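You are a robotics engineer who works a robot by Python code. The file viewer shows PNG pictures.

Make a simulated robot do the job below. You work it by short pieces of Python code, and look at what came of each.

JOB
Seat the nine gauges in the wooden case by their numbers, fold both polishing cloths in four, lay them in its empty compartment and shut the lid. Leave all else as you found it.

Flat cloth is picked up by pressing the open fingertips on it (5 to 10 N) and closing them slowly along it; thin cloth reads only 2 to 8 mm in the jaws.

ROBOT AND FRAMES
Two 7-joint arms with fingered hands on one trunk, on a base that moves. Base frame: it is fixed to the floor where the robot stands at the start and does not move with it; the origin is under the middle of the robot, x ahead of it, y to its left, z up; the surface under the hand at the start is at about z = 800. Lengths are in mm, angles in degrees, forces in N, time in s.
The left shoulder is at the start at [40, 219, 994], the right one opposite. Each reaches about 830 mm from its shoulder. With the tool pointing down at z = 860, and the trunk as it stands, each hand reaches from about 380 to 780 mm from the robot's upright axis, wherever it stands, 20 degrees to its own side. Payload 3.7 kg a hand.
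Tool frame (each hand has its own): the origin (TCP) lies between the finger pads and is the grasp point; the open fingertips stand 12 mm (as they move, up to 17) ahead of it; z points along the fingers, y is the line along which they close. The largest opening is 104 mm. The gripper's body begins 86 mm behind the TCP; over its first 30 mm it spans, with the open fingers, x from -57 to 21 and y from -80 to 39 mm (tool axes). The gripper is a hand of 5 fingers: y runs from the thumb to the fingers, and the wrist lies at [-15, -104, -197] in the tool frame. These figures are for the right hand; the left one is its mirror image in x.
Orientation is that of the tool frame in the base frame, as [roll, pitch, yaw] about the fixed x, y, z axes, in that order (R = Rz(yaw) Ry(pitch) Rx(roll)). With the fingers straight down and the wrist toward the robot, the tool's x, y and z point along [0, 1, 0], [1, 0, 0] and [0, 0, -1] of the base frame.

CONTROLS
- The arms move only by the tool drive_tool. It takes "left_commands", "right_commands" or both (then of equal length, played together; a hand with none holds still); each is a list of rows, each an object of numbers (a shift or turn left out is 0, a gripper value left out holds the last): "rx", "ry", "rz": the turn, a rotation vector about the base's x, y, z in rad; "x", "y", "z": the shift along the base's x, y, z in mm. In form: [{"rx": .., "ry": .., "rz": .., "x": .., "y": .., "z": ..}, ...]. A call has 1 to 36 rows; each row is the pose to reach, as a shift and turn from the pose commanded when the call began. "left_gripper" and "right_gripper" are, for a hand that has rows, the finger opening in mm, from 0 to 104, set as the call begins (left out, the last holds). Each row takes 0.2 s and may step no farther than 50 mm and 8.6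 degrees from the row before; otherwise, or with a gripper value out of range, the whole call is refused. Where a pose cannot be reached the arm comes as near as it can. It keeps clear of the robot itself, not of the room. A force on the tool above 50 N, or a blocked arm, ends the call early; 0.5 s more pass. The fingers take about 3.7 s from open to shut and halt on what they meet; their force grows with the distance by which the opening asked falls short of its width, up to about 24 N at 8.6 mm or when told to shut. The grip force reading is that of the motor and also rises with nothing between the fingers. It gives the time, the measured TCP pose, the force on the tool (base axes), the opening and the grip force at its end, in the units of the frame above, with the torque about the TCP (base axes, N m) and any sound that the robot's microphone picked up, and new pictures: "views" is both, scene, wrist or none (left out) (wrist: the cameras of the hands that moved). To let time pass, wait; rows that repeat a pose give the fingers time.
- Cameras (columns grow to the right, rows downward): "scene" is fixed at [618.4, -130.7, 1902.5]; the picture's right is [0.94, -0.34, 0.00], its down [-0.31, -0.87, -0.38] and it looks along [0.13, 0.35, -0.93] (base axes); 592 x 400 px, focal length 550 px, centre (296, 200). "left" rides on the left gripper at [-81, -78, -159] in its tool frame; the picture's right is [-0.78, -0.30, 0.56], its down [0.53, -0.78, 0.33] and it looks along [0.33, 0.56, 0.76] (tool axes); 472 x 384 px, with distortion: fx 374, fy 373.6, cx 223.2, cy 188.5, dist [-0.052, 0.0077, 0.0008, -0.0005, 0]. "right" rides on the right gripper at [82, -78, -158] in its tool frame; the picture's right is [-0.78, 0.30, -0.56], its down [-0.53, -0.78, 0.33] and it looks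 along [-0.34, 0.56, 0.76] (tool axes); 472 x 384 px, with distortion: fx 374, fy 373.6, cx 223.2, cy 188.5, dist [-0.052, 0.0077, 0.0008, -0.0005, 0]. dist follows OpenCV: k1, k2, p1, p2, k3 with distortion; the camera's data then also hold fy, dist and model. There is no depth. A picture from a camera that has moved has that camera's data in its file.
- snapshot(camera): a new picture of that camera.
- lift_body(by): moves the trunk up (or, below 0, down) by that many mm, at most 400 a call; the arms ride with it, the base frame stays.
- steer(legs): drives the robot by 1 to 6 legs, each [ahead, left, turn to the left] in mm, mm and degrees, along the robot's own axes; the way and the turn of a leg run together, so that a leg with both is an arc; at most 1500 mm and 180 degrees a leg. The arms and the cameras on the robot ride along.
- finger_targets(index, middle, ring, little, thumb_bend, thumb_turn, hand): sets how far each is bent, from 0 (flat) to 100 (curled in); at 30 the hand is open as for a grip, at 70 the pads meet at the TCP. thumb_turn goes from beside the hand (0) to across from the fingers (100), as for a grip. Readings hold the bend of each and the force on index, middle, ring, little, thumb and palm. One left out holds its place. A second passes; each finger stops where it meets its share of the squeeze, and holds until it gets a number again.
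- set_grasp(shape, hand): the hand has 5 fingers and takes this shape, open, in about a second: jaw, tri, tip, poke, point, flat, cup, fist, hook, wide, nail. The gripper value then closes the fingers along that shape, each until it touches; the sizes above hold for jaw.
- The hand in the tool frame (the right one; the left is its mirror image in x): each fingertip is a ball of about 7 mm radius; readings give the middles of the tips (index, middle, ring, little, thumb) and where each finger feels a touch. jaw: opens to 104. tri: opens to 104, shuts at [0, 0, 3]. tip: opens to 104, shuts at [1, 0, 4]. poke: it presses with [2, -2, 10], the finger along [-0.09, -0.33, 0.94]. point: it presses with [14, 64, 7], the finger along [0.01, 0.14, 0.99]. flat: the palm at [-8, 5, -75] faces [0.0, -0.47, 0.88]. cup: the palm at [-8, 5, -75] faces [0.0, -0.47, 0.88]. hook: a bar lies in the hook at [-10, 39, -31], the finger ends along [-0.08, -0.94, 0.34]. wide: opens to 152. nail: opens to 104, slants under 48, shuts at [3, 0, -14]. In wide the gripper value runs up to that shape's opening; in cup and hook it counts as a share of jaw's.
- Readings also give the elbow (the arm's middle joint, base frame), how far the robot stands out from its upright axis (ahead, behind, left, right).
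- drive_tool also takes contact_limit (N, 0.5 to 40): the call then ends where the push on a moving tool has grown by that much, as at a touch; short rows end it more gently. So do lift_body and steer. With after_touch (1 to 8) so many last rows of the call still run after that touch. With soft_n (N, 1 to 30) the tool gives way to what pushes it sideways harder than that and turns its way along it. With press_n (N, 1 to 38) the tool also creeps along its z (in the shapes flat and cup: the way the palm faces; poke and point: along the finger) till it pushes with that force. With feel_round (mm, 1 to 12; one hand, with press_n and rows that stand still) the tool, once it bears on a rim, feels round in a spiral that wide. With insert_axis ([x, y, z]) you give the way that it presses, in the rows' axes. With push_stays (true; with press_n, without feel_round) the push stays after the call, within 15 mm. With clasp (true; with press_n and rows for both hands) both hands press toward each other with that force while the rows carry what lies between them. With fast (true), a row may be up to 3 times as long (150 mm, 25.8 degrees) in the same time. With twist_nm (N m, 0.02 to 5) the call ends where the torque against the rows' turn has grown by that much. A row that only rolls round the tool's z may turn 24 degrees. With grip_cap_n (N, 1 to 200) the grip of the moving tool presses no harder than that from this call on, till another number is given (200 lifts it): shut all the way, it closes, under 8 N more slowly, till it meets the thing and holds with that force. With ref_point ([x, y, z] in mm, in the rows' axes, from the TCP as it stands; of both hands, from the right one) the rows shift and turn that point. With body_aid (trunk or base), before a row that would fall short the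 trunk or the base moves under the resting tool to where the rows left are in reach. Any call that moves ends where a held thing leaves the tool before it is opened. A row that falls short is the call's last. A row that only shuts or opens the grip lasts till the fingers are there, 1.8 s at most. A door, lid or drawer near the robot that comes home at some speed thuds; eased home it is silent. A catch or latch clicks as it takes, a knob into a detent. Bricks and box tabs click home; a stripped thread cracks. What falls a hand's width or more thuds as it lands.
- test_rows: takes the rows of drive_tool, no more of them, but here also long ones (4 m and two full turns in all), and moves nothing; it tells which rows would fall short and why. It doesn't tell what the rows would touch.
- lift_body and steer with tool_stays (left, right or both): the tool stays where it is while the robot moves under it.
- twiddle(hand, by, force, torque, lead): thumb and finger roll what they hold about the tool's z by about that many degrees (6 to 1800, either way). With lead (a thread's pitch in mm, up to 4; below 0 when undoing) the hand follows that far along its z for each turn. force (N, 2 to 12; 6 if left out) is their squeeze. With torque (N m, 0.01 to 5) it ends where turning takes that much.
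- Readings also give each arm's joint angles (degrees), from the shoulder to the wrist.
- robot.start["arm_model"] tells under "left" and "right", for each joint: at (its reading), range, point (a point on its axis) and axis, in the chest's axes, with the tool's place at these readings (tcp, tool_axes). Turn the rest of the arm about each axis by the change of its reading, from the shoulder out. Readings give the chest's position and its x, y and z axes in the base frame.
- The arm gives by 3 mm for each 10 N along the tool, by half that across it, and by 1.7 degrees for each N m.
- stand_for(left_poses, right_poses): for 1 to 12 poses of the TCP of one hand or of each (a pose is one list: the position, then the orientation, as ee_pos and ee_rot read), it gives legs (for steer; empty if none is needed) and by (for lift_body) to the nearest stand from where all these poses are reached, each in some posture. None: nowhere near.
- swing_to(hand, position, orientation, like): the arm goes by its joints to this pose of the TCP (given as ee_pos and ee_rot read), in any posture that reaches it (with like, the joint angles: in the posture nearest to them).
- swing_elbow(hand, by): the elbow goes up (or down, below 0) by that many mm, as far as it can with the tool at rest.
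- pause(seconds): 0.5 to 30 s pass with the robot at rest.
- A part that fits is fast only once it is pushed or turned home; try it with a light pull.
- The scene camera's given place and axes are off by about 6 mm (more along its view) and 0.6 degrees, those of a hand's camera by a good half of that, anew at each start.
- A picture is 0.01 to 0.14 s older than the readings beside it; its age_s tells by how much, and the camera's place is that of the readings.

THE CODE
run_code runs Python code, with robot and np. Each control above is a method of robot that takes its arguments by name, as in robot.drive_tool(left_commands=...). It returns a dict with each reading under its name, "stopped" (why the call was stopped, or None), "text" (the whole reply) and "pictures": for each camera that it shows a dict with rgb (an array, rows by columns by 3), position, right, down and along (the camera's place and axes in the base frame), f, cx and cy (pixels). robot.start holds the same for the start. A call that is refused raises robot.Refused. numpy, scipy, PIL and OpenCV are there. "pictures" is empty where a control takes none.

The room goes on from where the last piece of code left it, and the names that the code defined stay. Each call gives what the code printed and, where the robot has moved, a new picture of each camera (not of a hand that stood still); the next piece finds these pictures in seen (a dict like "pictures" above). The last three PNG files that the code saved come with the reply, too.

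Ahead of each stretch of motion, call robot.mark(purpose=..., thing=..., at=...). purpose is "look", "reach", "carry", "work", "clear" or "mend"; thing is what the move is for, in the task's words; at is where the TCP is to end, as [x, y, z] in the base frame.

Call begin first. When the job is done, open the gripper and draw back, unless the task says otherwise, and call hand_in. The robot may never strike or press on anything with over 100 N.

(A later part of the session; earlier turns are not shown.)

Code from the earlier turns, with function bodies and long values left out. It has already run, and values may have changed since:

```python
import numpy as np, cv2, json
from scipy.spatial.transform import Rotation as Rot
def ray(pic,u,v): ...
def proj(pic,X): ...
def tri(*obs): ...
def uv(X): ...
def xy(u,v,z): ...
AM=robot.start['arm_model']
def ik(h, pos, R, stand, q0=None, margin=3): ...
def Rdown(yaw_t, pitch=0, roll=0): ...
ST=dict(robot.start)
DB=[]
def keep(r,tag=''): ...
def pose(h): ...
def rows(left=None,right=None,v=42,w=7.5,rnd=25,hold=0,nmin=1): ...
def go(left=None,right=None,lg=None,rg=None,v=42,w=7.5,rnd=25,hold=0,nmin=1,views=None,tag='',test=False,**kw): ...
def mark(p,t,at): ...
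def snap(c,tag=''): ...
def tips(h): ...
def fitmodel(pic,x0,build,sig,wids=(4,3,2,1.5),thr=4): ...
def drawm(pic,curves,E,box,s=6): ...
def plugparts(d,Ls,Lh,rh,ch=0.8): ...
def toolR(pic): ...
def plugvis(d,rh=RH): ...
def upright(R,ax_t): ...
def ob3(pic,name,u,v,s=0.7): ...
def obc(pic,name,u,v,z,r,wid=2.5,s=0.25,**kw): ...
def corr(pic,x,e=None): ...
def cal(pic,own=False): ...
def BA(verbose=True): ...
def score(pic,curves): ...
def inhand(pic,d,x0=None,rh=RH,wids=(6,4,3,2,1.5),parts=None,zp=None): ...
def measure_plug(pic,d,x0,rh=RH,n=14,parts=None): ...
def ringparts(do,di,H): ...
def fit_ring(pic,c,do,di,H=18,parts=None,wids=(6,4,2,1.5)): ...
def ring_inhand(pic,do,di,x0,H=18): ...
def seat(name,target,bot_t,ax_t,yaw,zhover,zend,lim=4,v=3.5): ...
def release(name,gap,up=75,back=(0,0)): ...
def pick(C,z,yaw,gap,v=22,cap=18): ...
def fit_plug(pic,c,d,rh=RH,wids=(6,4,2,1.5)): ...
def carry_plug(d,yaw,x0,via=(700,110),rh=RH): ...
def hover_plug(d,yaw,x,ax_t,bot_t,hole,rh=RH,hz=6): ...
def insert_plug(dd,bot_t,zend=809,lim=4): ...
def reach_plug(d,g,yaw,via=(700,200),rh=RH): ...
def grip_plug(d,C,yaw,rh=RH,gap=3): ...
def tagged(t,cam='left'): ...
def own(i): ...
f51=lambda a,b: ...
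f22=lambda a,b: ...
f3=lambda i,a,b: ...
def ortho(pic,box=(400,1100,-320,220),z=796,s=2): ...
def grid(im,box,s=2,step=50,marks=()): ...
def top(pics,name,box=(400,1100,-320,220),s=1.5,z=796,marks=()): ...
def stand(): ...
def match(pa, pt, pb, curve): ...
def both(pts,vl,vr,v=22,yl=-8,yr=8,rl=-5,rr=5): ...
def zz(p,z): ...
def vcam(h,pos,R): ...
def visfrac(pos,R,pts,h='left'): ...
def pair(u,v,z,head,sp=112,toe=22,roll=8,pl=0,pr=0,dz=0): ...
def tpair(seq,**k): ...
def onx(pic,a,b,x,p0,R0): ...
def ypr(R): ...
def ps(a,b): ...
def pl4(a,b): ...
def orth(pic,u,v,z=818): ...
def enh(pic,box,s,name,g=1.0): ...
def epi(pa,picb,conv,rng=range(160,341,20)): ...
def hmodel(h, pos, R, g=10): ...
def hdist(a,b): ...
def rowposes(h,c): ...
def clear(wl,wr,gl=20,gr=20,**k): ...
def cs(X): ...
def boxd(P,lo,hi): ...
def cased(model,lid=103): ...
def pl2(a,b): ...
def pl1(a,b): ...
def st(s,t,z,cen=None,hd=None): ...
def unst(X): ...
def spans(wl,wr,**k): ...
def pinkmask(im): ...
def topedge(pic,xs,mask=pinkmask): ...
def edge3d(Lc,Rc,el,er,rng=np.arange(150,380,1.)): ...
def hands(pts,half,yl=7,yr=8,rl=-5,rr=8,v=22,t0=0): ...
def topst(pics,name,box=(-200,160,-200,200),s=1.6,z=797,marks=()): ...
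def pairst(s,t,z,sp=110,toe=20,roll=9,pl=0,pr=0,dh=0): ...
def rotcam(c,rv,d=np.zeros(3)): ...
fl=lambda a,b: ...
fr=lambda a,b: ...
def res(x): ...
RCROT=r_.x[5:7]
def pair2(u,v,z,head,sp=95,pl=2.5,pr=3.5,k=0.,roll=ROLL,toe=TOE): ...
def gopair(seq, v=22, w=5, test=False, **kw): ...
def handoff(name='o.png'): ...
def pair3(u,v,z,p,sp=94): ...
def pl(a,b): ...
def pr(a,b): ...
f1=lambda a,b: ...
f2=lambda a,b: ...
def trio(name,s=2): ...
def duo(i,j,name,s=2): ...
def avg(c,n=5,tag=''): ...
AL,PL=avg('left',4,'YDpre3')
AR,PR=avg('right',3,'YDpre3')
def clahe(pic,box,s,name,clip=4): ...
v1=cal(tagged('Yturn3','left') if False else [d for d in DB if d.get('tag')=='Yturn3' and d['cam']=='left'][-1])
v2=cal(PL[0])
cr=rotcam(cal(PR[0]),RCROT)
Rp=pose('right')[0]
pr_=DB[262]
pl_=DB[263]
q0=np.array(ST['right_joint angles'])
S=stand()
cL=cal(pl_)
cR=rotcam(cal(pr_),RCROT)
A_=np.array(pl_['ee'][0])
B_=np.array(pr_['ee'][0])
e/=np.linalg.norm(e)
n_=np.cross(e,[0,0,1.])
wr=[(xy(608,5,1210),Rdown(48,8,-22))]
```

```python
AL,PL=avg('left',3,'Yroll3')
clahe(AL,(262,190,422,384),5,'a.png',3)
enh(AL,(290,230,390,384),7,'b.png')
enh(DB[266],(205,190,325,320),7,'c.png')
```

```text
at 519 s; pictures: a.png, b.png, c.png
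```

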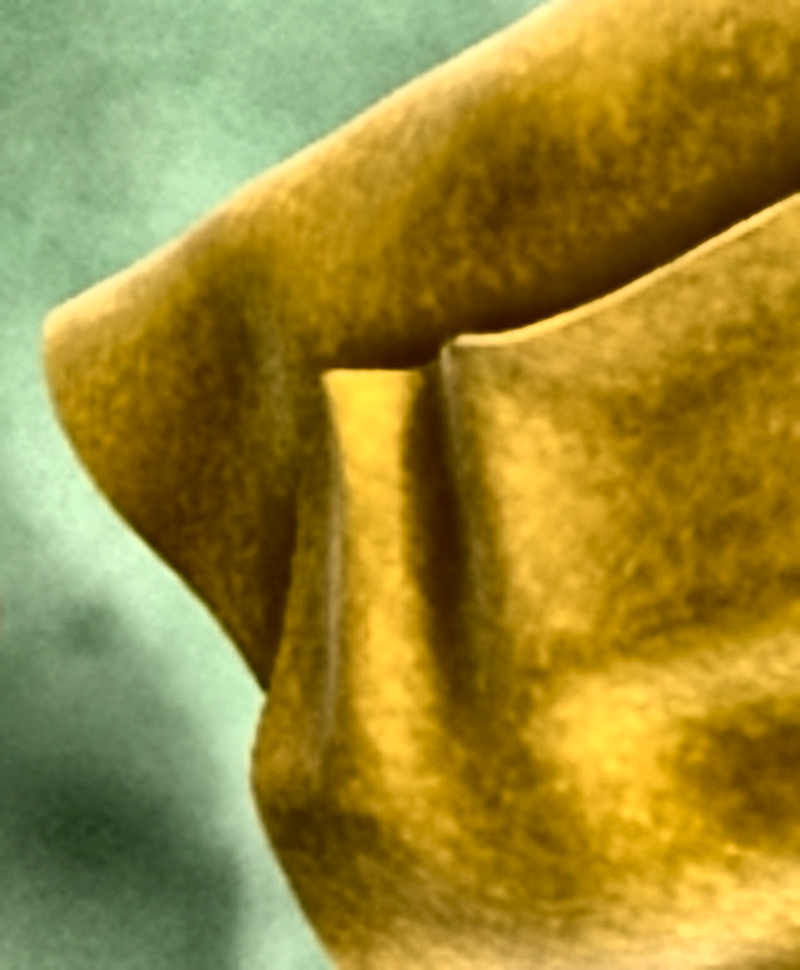

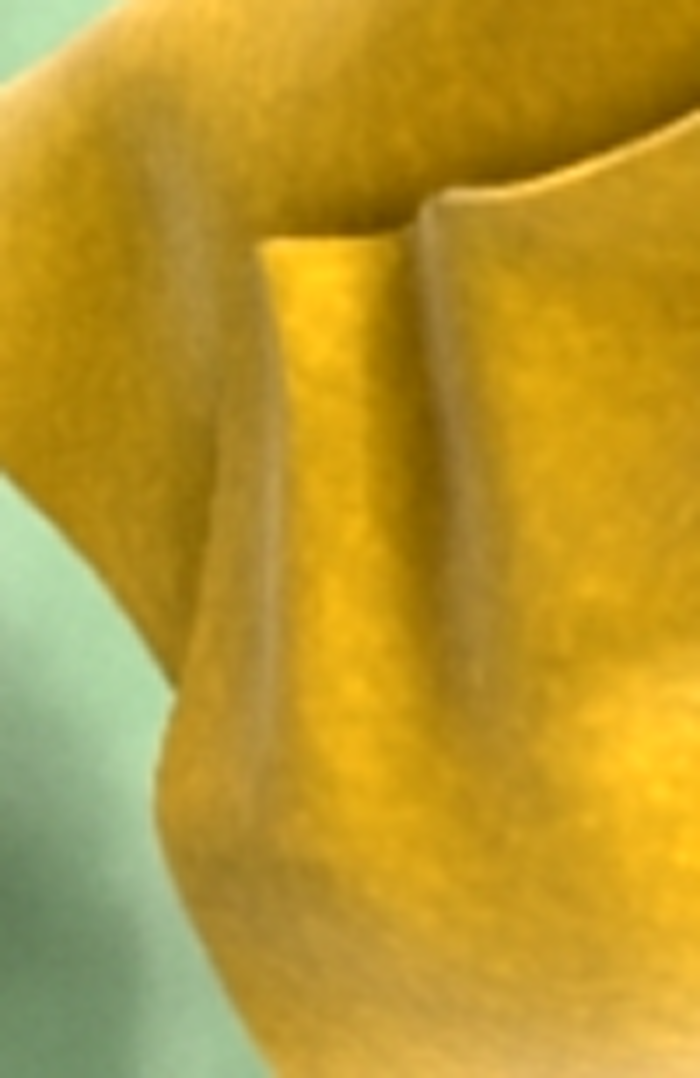

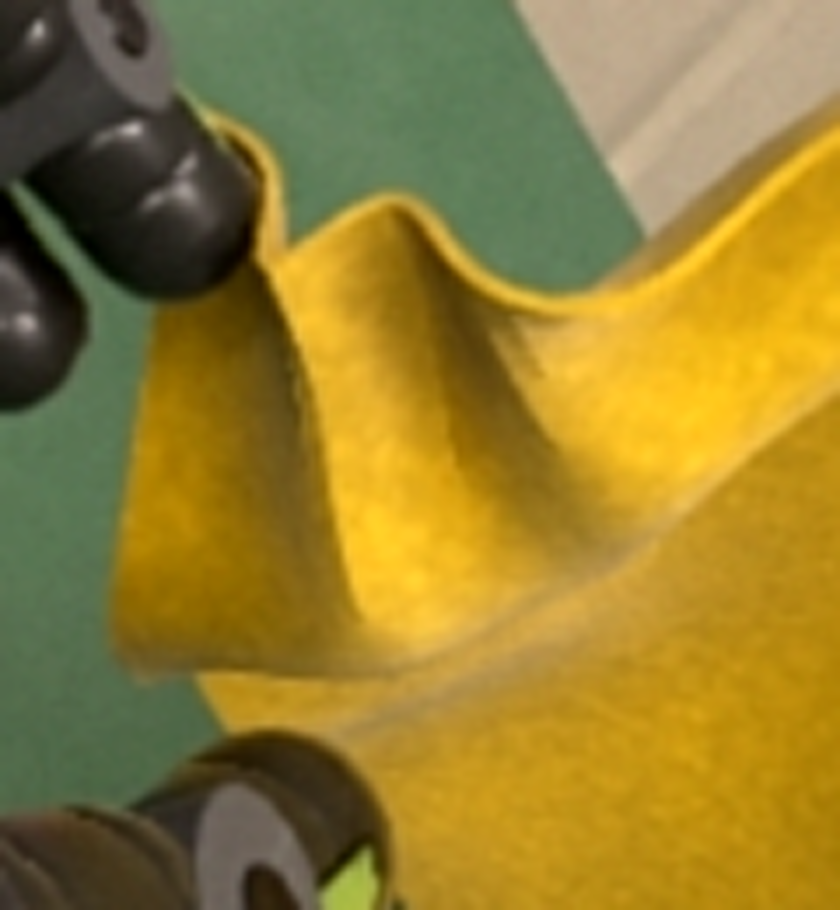

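```python
qr0=np.array(ST['right_joint angles']);ql0=np.array(ST['left_joint angles']);S=stand()
def maxyaw(h,P,pitch,roll,y0,step,q0,S,lim=60):
    best=None;qq=q0
    for i in range(lim):
        yaw=y0+i*step
        q_,e,a=ik(h,xy(*P),Rdown(yaw,pitch,roll),S,qq,margin=5)
        if e<1 and a<0.5 and (best is None or np.abs(q_-qq).max()<25):best=(yaw,q_.round());qq=q_
        elif best is not None or i>4:break
    return best
for P in [(608,5),(560,5),(540,60),(600,80),(520,-30)]:
    print(P)
    for pitch,roll in ((8,-30),(20,-40)):
        print('  R',pitch,roll,maxyaw('right',(P[0],P[1],1210),pitch,roll,35,5,qr0,S,20))
    for pitch,roll in ((0,-30),(0,-45),(0,-60)):
        print('  L',pitch,roll,maxyaw('left',(P[0]+35,P[1]-5,990),pitch,roll,-60,-5,ql0,S,20))
```

```text
(608, 5)
  R 8 -30 (50, array([ 136.,   18.,  -68.,   90.,  -84.,   87., -167.]))
  R 20 -40 (60, array([ 136.,   28.,  -71.,  106.,  -92.,   70., -164.]))
  L 0 -30 (-130, array([ 107.,   11.,  -89.,   55.,  149., -110.,  -48.]))
  L 0 -45 (-115, array([  99.,   13.,  -82.,   53.,  149., -110.,  -28.]))
  L 0 -60 (-105, array([  89.,   14.,  -68.,   52.,  146., -110.,  -10.]))
(560, 5)
  R 8 -30 (55, array([ 141.,   23.,  -69.,   96.,  -76.,   84., -167.]))
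  R 20 -40 (65, array([ 136.,   32.,  -65.,  111.,  -86.,   71., -164.]))
  L 0 -30 (-145, array([ 111.,    9.,  -95.,   64.,  156., -110.,  -55.]))
  L 0 -45 (-125, array([  97.,   13.,  -78.,   63.,  149., -110.,  -25.]))
  L 0 -60 (-115, array([  88.,   14.,  -68.,   63.,  149., -110.,   -8.]))
(540, 60)
  R 8 -30 (65, array([ 131.,   12.,  -52.,   95.,  -84.,   91., -167.]))
  R 20 -40 (75, array([ 135.,   26.,  -62.,  110.,  -85.,   66., -166.]))
  L 0 -30 (-150, array([ 111.,   19.,  -93.,   79.,  155., -110.,  -54.]))
  L 0 -45 (-130, array([  98.,   22.,  -79.,   76.,  153., -110.,  -26.]))
  L 0 -60 (-120, array([  89.,   23.,  -72.,   75.,  155., -110.,   -9.]))
(600, 80)
  R 8 -30 (55, array([ 141.,    9.,  -72.,   84.,  -80.,   80., -166.]))
  R 20 -40 (70, array([ 135.,   19.,  -69.,  102.,  -91.,   64., -166.]))
  L 0 -30 (-135, array([ 113.,   23.,  -99.,   68.,  156., -110.,  -55.]))
  L 0 -45 (-115, array([  99.,   27.,  -81.,   67.,  150., -110.,  -26.]))
  L 0 -60 (-105, array([  88.,   28.,  -70.,   66.,  151., -110.,   -9.]))
(520, -30)
  R 8 -30 (60, array([ 129.,   25.,  -49.,  103.,  -79.,   97., -167.]))
  R 20 -40 (65, array([ 137.,   39.,  -61.,  117.,  -80.,   74., -165.]))
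  L 0 -30 (-155, array([ 114.,    1.,  -97.,   64.,  159., -110.,  -59.]))
  L 0 -45 (-135, array([ 100.,    4.,  -82.,   62.,  153., -110.,  -29.]))
  L 0 -60 (-125, array([  91.,    5.,  -75.,   61.,  153., -110.,  -12.]))
at 519 s; pictures: none, as the robot has not moved
```

```python
c3=cal(PL[0]);Rp=pose('right')[0]
def ondist(c,px,D,near=True):
    o,d=ray(c,*px);b=d@(o-Rp);k=b*b-((o-Rp)@(o-Rp)-D*D)
    s=-b+(np.sqrt(k) if not near else -np.sqrt(k)) if k>0 else -b
    return o+d*s
for n,px,D in [('bump2',(327,264),205),('bump1',(351,258),179),('knee',(312,345),245),('far tip',(271,257),298)]:
    print(n,[uv(ondist(c3,px,D+dd,False)) for dd in (0,6)])
def armpts(h,q_,S):
    # joint points in the base frame
    m=AM[h];P=[np.array(p,float) for p in m['point']]+[np.array(m['tcp'],float)];A=[np.array(a,float) for a in m['axis']]
    for i in range(7):
        R_=Rot.from_rotvec(A[i]/np.linalg.norm(A[i])*np.radians(q_[i]-m['at'][i])).as_matrix()
        for j in range(i+1,8):P[j]=P[i]+R_@(P[j]-P[i])
        for j in range(i+1,7):A[j]=R_@A[j]
    Rb=Rot.from_euler('z',S[2],degrees=True).as_matrix();return np.array([Rb@p+np.array([S[0],S[1],S[3]]) for p in P])
print(np.array([uv(p) for p in armpts('left',ql0,S)]))
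q_,e,a=ik('left',xy(655,-22,1010),Rdown(-115,0,-42),S,ql0);print(q_.round(),e,a);print(np.array([uv(p) for p in armpts('left',q_,S)]))
wl=[(xy(660,-22,1012),Rdown(-115,0,-42))];wr=[(xy(565,0,1210),Rdown(54,8,-30))]
clear(wl,wr,31,4,v=14,w=4)
c=rows(wl,wr,14,4)
D=[cased(hmodel('left',*a,31)) for a in rowposes('left',c)];print({k:min(d[k] for d in D) for k in D[0]})
go(left=wl,right=wr,v=14,w=4,test=True)
```

```text
bump2 [array([ 671.8,   22.4, 1015.7]), array([ 666.4,   17.2, 1007.4])]
bump1 [array([ 683.3,   40.1, 1051.1]), array([ 674.4,   32.3, 1039.2])]
knee [array([665.2,  49.5, 975.7]), array([661. ,  46.9, 968. ])]
far tip [array([659.3, -36.7, 919.2]), array([656.6, -40.5, 913.2])]
[[ 308.8  198.1  995. ]
 [ 324.1  264.9  995. ]
 [ 414.5  294.3  997.3]
 [ 631.1  345.5 1010.4]
 [ 709.4  299.4 1040.9]
 [ 845.2  172.7 1112.7]
 [ 822.6  130.6 1085.4]
 [ 721.4   22.9 1002. ]]
[ 105.    7.  -88.   42.  153. -112.  -33.] 0.01163054670404063 0.0017985840951003636
[[ 308.8  198.1  995. ]
 [ 324.1  264.9  995. ]
 [ 415.6  255.4 1019.3]
 [ 626.8  213.4 1076.9]
 [ 701.4  158.2 1100.8]
 [ 828.9   12.2 1146.5]
 [ 788.2   -5.4 1113.9]
 [ 655.   -22.  1010. ]]
hand gap min (np.float64(132.7), 29, 3) rows 12
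{'back': (186, 28), 'front': (184, 18), 'right': (178, 19), 'div': (278, 28), 'gauges': (282, 28), 'lid': (32, 28), 'table': (188,)}
every row is in reach
left fingertips at the last pose, as now bent (base frame): [[596.0, -241.0, 1015.0], [605.0, -250.0, 1003.0], [665.0, -264.0, 1037.0], [673.0, -272.0, 1034.0], [634.0, -212.0, 1009.0]]
right fingertips at the last pose, as now bent (base frame): [[537.0, -172.0, 1201.0], [538.0, -189.0, 1212.0], [517.0, -179.0, 1277.0], [520.0, -186.0, 1288.0], [533.0, -180.0, 1207.0]]
at 519 s; pictures: scene
```

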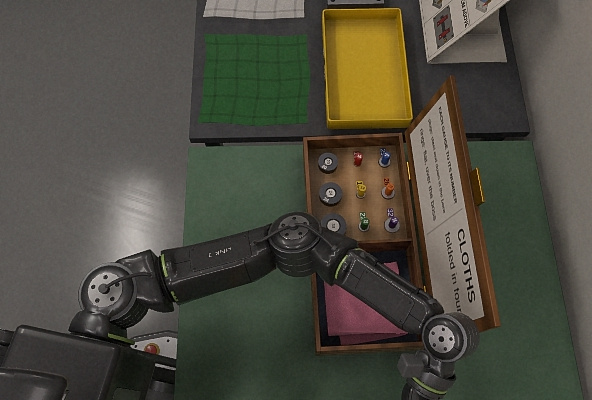

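```python
wl=[(xy(645,-5,1003),Rdown(-112,0,-42))];wr=[(xy(547,15,1210),Rdown(56,8,-30))]
clear(wl,wr,31,4,v=14,w=4)
print(robot.test_rows(**rows(wl,wr,10,3.5))['text'][:200])
mark('reach','side corner of the yellow polishing cloth',xy(645,-5,1003))
r=go(left=wl,right=wr,v=10,w=3.5,tag='YEpre')
keep(robot.pause(seconds=1.0),'')
AL,PL=avg('left',2,'YEpre2');snap('right','YEpre2');trio('a.png');clahe(AL,(230,150,472,384),4,'b.png',3)
```

```text
hand gap min (np.float64(136.0), 29, 3) rows 12
every row is in reach
left fingertips at the last pose, as now bent (base frame): [[588.0, -221.0, 1006.0], [597.0, -229.0, 994.0], [657.0, -240.0, 1028.0], [667.0, -248.0, 1025.0], [624.0, -190.0, 10
t 522.6 rows 13 stopped: None {}
left uv [ 644.9   -6.1 1002.8] rot [179.9  42.1 -40.7] F [ 0.3  2.  -0.6] gap 31.4 gF 0.0 ff [0.0, 0.0, 0.0, 0.1, 0.1, 0.0] q [  95.   13.  -67.   54.  138. -111.  -21.]
right uv [ 546.8   15.1 1209.5] rot [170.7  29.7 122.9] F [ 0.2 -0.3  0.1] gap 0.0 gF 20.0 ff [0.0, 0.0, 0.0, 0.0, 0.0, 0.1] q [ 142.   22.  -67.   97.  -75.   84. -165.]
at 525 s; pictures: scene, right, left, a.png, b.png
```

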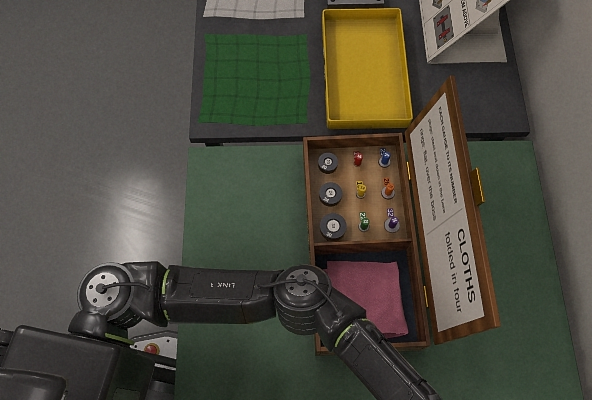

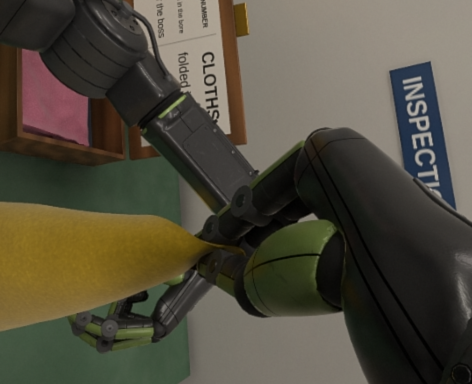

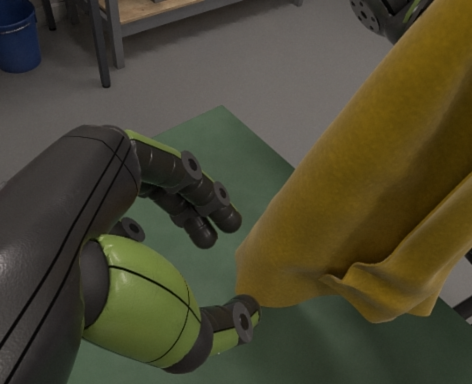

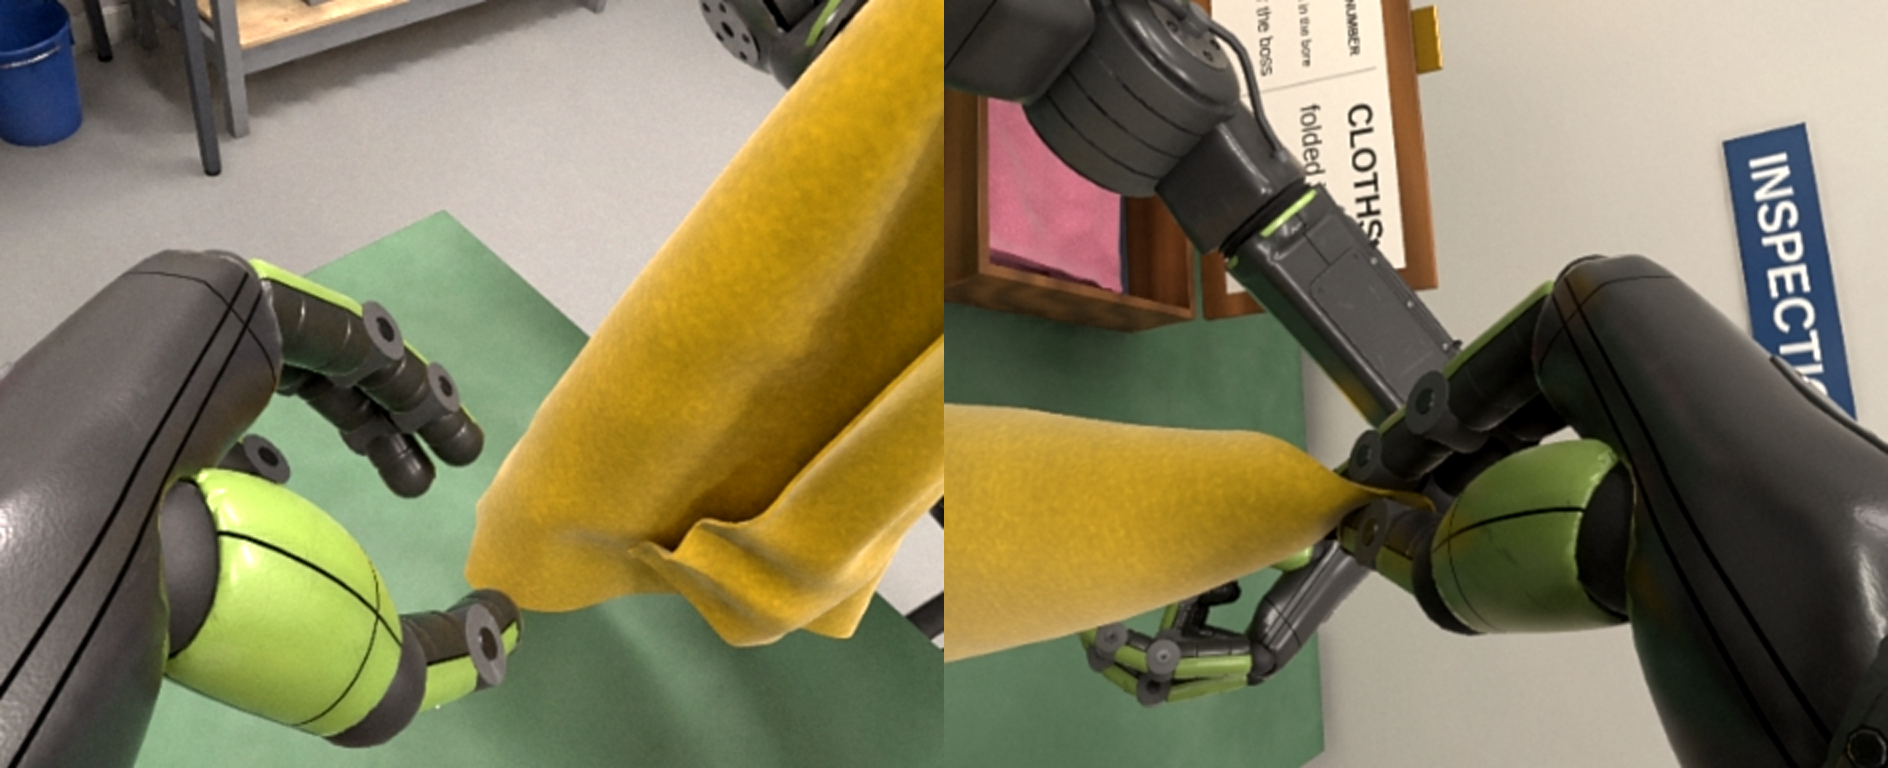

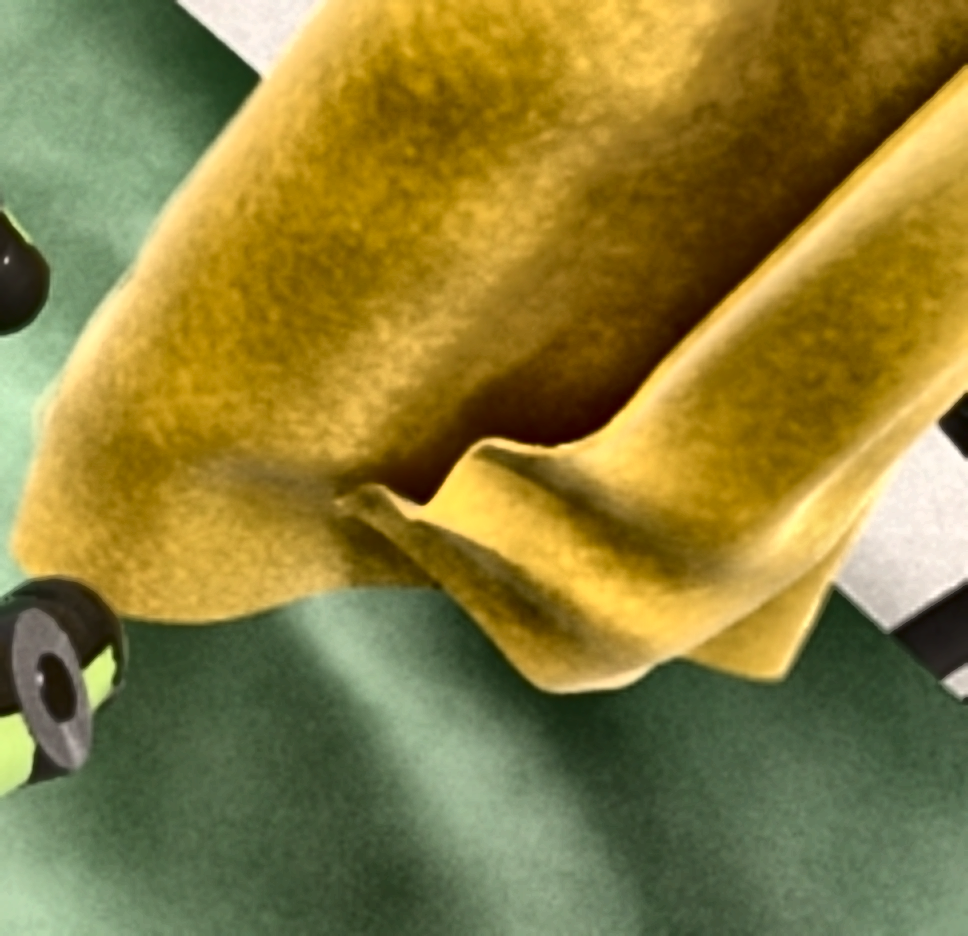

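```python
c4=cal(PL[-1]);Rp_old=Rp.copy();Rp=pose('right')[0]
enh(AL,(300,240,400,335),9,'a.png')
def movecam(c,ang,p0,p1):
    M=Rot.from_euler('z',ang,degrees=True).as_matrix();c=dict(c)
    c['position']=p1+M@(c['position']-p0)
    for k in('right','down','along'):c[k]=M@c[k]
    return c
F=[('bump1',(351,258),(374,261)),('bump2',(327,264),(335.5,277)),('knee',(312,345),(367,322)),('corner',(323,284),(314,276)),('far tip',(271,257),(234,288))]
for ang in (5,10,15,20):
    cc=movecam(c3,ang,Rp_old,Rp);print(ang)
    for n,a,b in F:
        X,e=tri((cc,*a),(c4,*b));print('  ',n,uv(X),e,np.linalg.norm(X-Rp).round())
for n,px,D in [('bump2',(335.5,277),205),('bump1',(374,261),179),('knee',(367,322),245),('corner',(314,276),230)]:
    print(n,[uv(ondist(c4,px,D+dd,False)) for dd in (0,6,12)])
print(uv(c4['position']))
```

```text
5
   bump1 [ 604.5   42.8 1033.1] [1.7, 1.7] 188.0
   bump2 [ 607.1   35.  1010.6] [0.9, 0.9] 209.0
   knee [594.9  62.1 973.2] [3.5, 3.5] 246.0
   corner [589.1  23.  969.2] [2.7, 2.7] 244.0
   far tip [616.8  -8.3 938.1] [7.4, 7.4] 281.0
10
   bump1 [ 598.1   42.6 1025.9] [1.1, 1.1] 192.0
   bump2 [ 601.1   34.2 1002. ] [1.4, 1.4] 215.0
   knee [587.5  62.7 963.7] [2.1, 2.1] 254.0
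   corner [584.5  21.9 961.5] [2.8, 2.8] 251.0
   far tip [612.3 -12.7 922.6] [6.3, 6.3] 296.0
15
   bump1 [ 592.8   42.3 1019.9] [0.5, 0.5] 197.0
   bump2 [596.2  33.5 994.8] [1.7, 1.7] 221.0
   knee [581.1  63.1 955.8] [0.7, 0.7] 260.0
   corner [580.9  21.  955.4] [2.8, 2.8] 256.0
   far tip [609.7 -15.7 910.9] [4.7, 4.7] 307.0
20
   bump1 [ 588.2   42.1 1014.7] [0.1, 0.1] 201.0
   bump2 [592.1  32.9 988.7] [1.8, 1.8] 226.0
   knee [575.6  63.3 949. ] [0.6, 0.6] 266.0
   corner [578.2  20.3 950.5] [2.7, 2.7] 261.0
   far tip [608.5 -17.4 902.1] [2.8, 2.8] 315.0
bump2 [array([ 611.6,   35.4, 1016. ]), array([ 606.5,   34.9, 1008. ]), array([ 601.6,   34.3, 1000.3])]
bump1 [array([ 611.5,   42.9, 1044.8]), array([ 604.5,   42.7, 1035.8]), array([ 597.9,   42.4, 1027.4])]
knee [array([590.7,  61.7, 972.9]), array([586.6,  62.2, 966.1]), array([582.5,  62.7, 959.4])]
corner [array([602.3,  25.3, 986.4]), array([598.1,  24.4, 979.2]), array([594. ,  23.6, 972.2])]
[ 712.5   46.9 1174.4]
at 525 s; pictures: a.png
```

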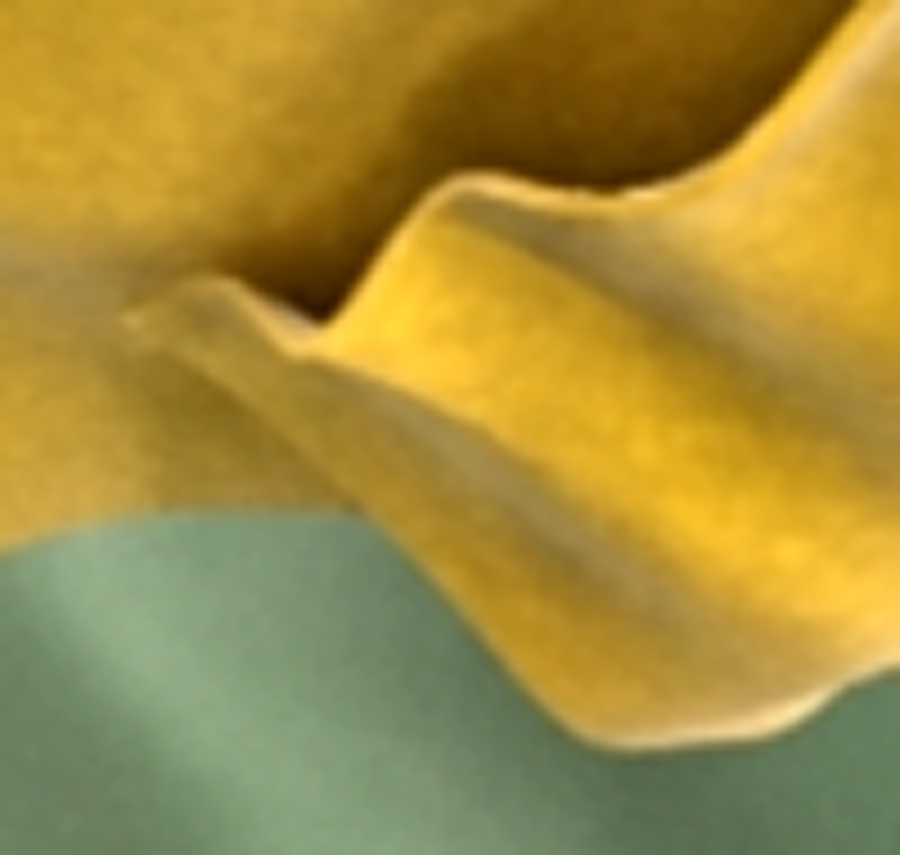

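```python
RLg=Rdown(-114,0,-55)
wl=[(xy(641,33,997),RLg)]
print(robot.test_rows(**rows(wl,None,12,4))['text'][:300])
mark('reach','side corner of the yellow polishing cloth',xy(641,33,997))
r=go(left=wl,lg=38,v=12,w=4,tag='YEpre3')
AL,PL5=avg('left',2,'YEpre3');snap('right','YEpre3');trio('a.png');enh(AL,(200,190,360,350),6,'b.png')
print([uv(t) for t in tips('left')])
```

```text
every row is in reach
left fingertips at the last pose, as now bent (base frame): [[597.0, -183.0, 1002.0], [604.0, -189.0, 988.0], [668.0, -206.0, 1009.0], [676.0, -214.0, 1003.0], [633.0, -152.0, 995.0]]
t 527.0 rows 5 stopped: None {}
left uv [640.9  33.5 997.2] rot [-179.5   54.9  -42. ] F [ 0.4  2.  -0.8] gap 36.0 gF 0.1 ff [0.0, 0.1, 0.0, 0.0, 0.1, 0.0] q [  96.   17.  -78.   54.  152. -115.  -19.]
[array([ 622.6,   13.2, 1002.7]), array([631.3,   9.3, 988.3]), array([ 699.1,   16.1, 1009. ]), array([ 709. ,   12.1, 1004. ]), array([648.9,  59.9, 995.3])]
at 527 s; pictures: scene, left, a.png, b.png
```

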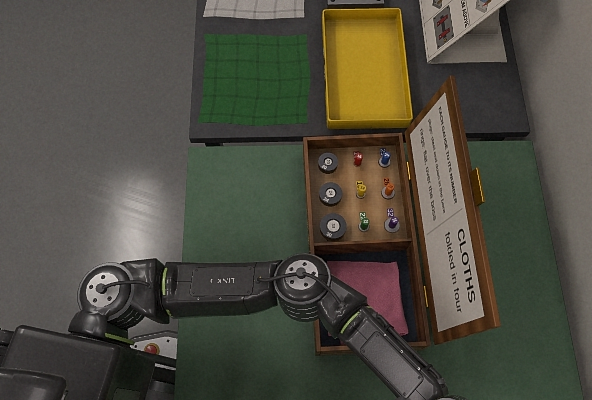

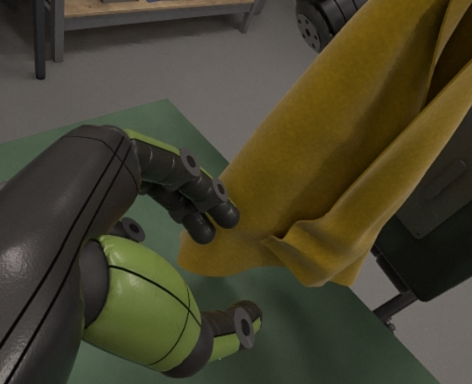

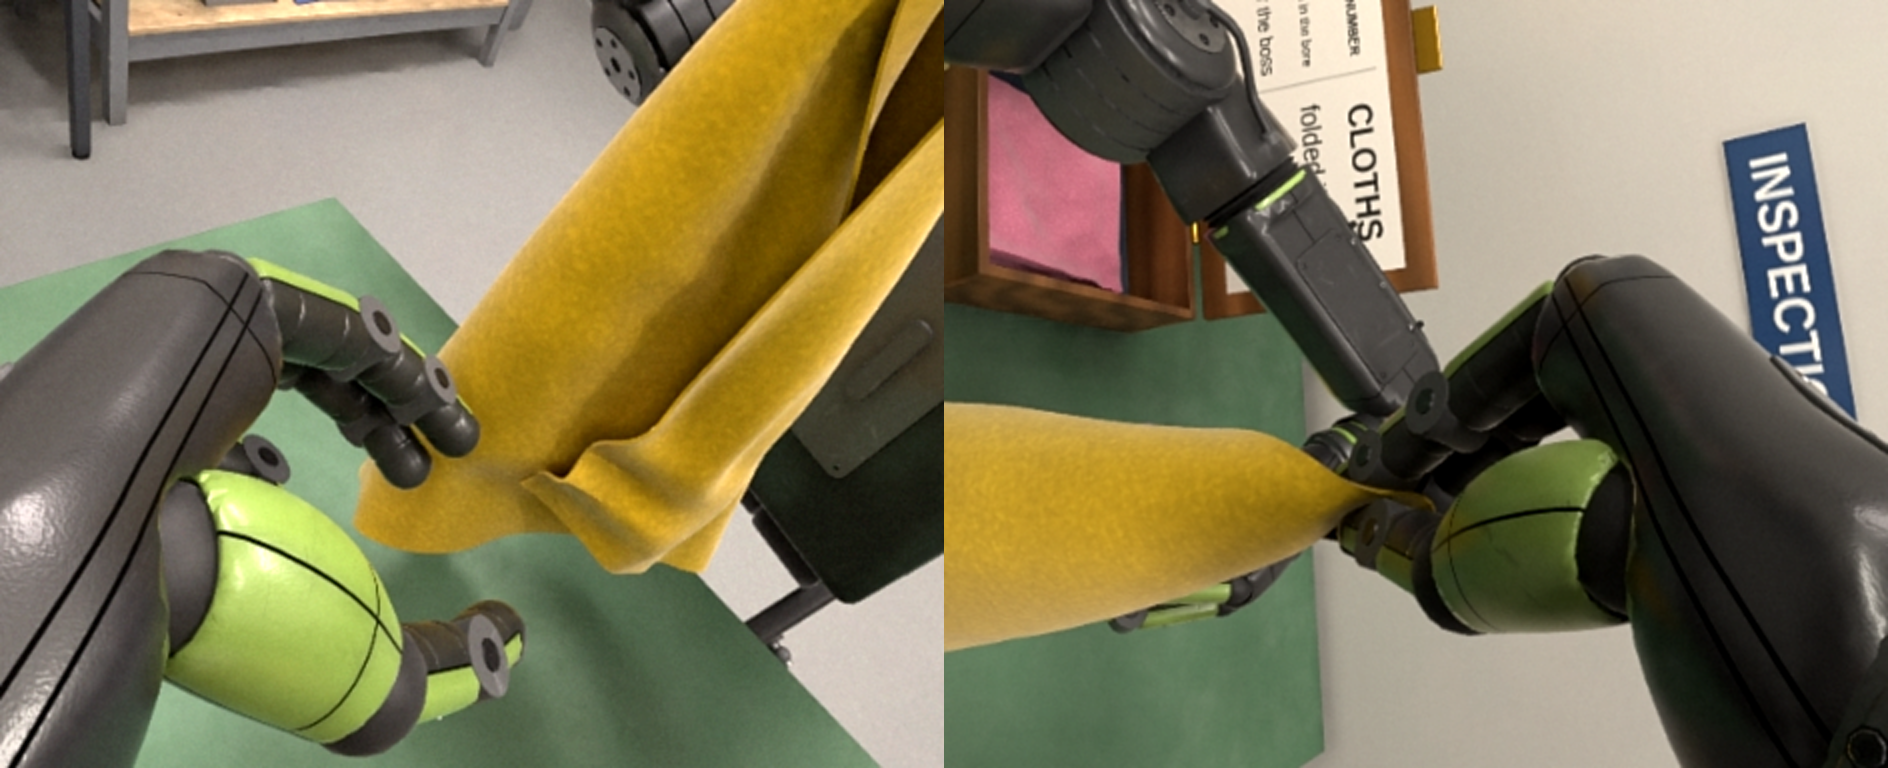

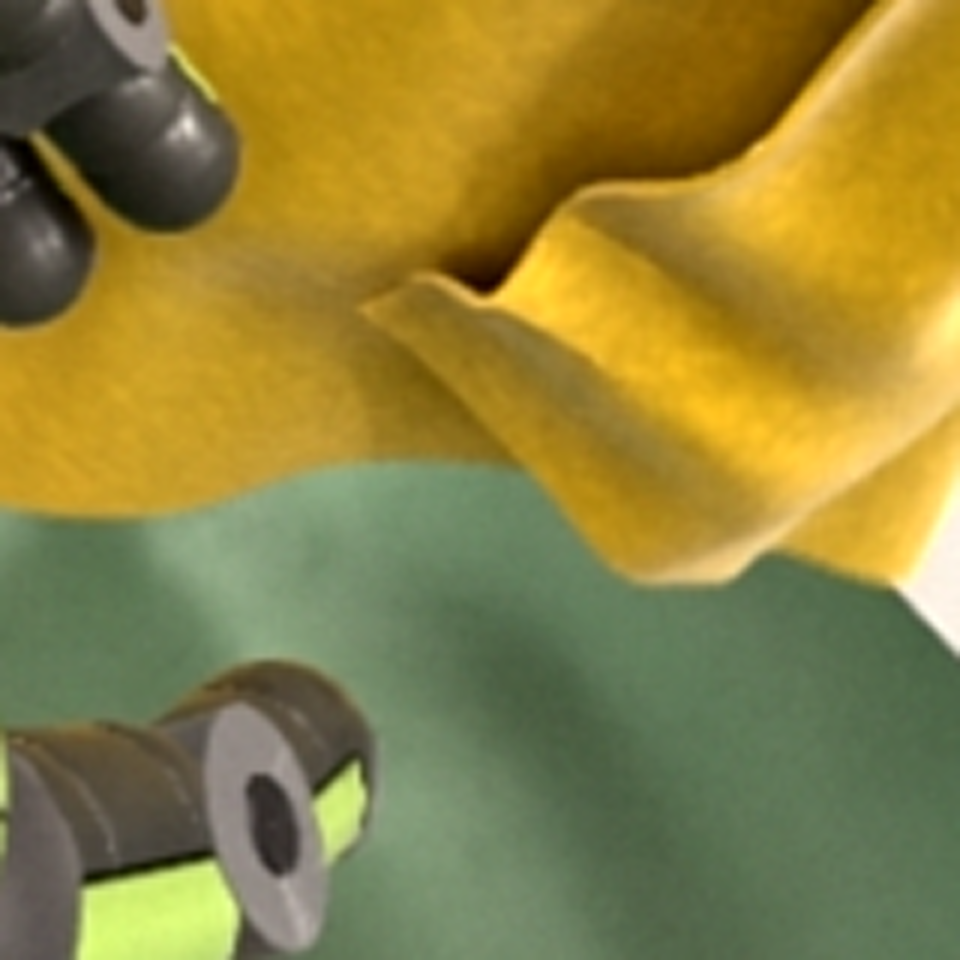

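```python
c5=cal(PL5[-1]);print(uv(c5['position']),uv(c4['position']))
def P4(x,y):return (300+(x+.5)/9-.5,240+(y+.5)/9-.5)
def P5(x,y):return (200+(x+.5)/6-.5,190+(y+.5)/6-.5)
G={}
for n,a,b in [('corner',P4(122,320),P5(360,310)),('val2',P4(212,277),P5(424,274)),('bump2',P4(310,352),P5(487,302)),('val1',P4(470,176),P5(590,187)),('bump1',P4(690,175),P5(735,168)),('knee',P4(610,745),P5(640,580)),('knee2',P4(780,735),P5(730,582)),('fartip',(233,288),(178,262)),('bottomc',(426,319),(353,286))]:
    X,e=tri((c4,*a),(c5,*b));G[n]=X;print(n,uv(X),e,np.linalg.norm(X-Rp).round())
```

```text
[ 743.9   67.8 1155.7] [ 712.5   46.9 1174.4]
corner [588.   24.6 964. ] [2.9, 2.9] 249.0
val2 [587.   27.6 974.9] [2.9, 2.9] 238.0
bump2 [592.1  35.8 985. ] [2.7, 2.7] 230.0
val1 [583.5  35.2 998.2] [2.5, 2.5] 215.0
bump1 [ 584.5   44.5 1014.3] [2.7, 2.7] 201.0
knee [583.3  65.4 962.7] [2.9, 2.9] 254.0
knee2 [572.   72.3 960.6] [2.5, 2.5] 257.0
fartip [607.3 -15.1 893.4] [4.0, 4.0] 323.0
bottomc [551.9  86.9 962.4] [1.7, 1.7] 257.0
at 527 s; pictures: none, as the robot has not moved
```

```python
for c_,p_ in ((c4,PL[-1]),(c5,PL5[-1])):
    print(proj(c_,xy(395,-279,795)),p_['id'])
X,e=tri((c4,222,105),(c5,167.3,99.2));print(uv(X),e)
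X,e=tri((c4,106,87),(c5,40.5,79));print(uv(X),e)
keep(robot.pause(seconds=0.7),'');A1=snap('left','YEpre4')
keep(robot.pause(seconds=0.5),'');A2=snap('left','YEpre4')
def shift(a,b,box,m=10):
    T=a['rgb'][box[1]:box[3],box[0]:box[2]].astype(np.float32);I=b['rgb'][box[1]-m:box[3]+m,box[0]-m:box[2]+m].astype(np.float32)
    R_=cv2.matchTemplate(cv2.resize(I,None,fx=4,fy=4,interpolation=cv2.INTER_CUBIC),cv2.resize(T,None,fx=4,fy=4,interpolation=cv2.INTER_CUBIC),cv2.TM_CCOEFF_NORMED);j=np.unravel_index(R_.argmax(),R_.shape);return (j[1]/4-m,j[0]/4-m,R_.max().round(2))
for b in (PL5[0],A1,A2):print(shift(PL5[-1],b,(255,205,345,295)))
ye=[d for d in DB if d.get('tag')=='YEpre2' and d['cam']=='left']
print(shift(ye[-1],ye[0],(305,245,400,330)))
for n,px,D in [('bump2',P5(487,302),213),('bump1',P5(735,168),187),('knee',P5(640,580),250),('corner',P5(360,310),238)]:
    print(n,[uv(ondist(c5,px,D+dd,False)) for dd in (-6,0,6)])
```

```text
[[220.5 105.2]] 294
[[166.1  98.8]] 297
[ 386.  -285.   787.1] [0.1, 0.1]
[   65.4 -1477.1   -92.3] [1.3, 1.3]
(np.float64(-0.25), np.float64(0.25), np.float32(0.99))
(np.float64(0.75), np.float64(1.5), np.float32(0.97))
(np.float64(-1.0), np.float64(1.25), np.float32(0.97))
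(np.float64(-0.75), np.float64(0.0), np.float32(0.99))
bump2 [array([ 620.5,   44. , 1018.1]), array([ 611.8,   42.3, 1008.4]), array([603.8,  40.8, 999.5])]
bump1 [array([ 622.9,   52.1, 1049.4]), array([ 607.9,   50.1, 1036.1]), array([ 596.2,   48.6, 1025.8])]
knee [array([592.7,  68.1, 975.7]), array([586.5,  68.1, 968.3]), array([580.6,  68.1, 961.2])]
corner [array([604. ,  31.6, 985.1]), array([597.6,  30. , 977.3]), array([591.4,  28.4, 969.9])]
at 529 s; pictures: scene
```

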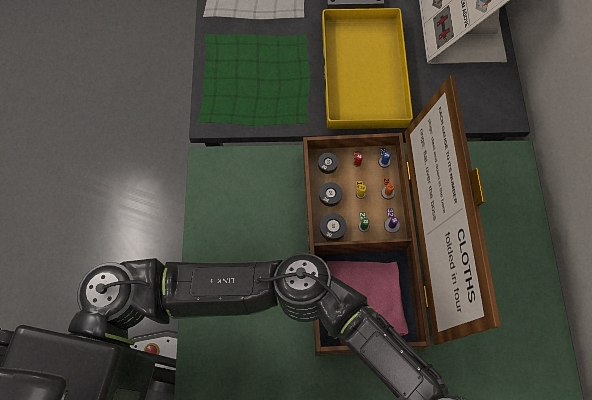

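```python
wl=[(xy(598,42,992),RLg)]
mark('reach','side corner of the yellow polishing cloth',xy(598,42,992))
r=go(left=wl,v=8,w=4,hold=1,tag='YEat')
AL,PL6=avg('left',2,'YEat');snap('right','YEat');trio('a.png');enh(AL,(160,190,320,350),6,'b.png',0.8)
print([uv(t) for t in tips('left')])
```

```text
t 530.3 rows 8 stopped: None {}
left uv [597.2  42.3 991.1] rot [-179.5   54.9  -42.1] F [ 0.6  2.1 -0.5] gap 36.0 gF 0.1 ff [0.1, 0.0, 0.0, 0.0, 0.0, 0.0] q [  93.   24.  -76.   72.  153. -106.  -13.]
[array([578.9,  22.1, 996.6]), array([587.6,  18.2, 982.2]), array([ 655.5,   24.8, 1002.9]), array([665.3,  20.8, 997.9]), array([605.3,  68.7, 989.2])]
at 531 s; pictures: scene, left, a.png, b.png
```

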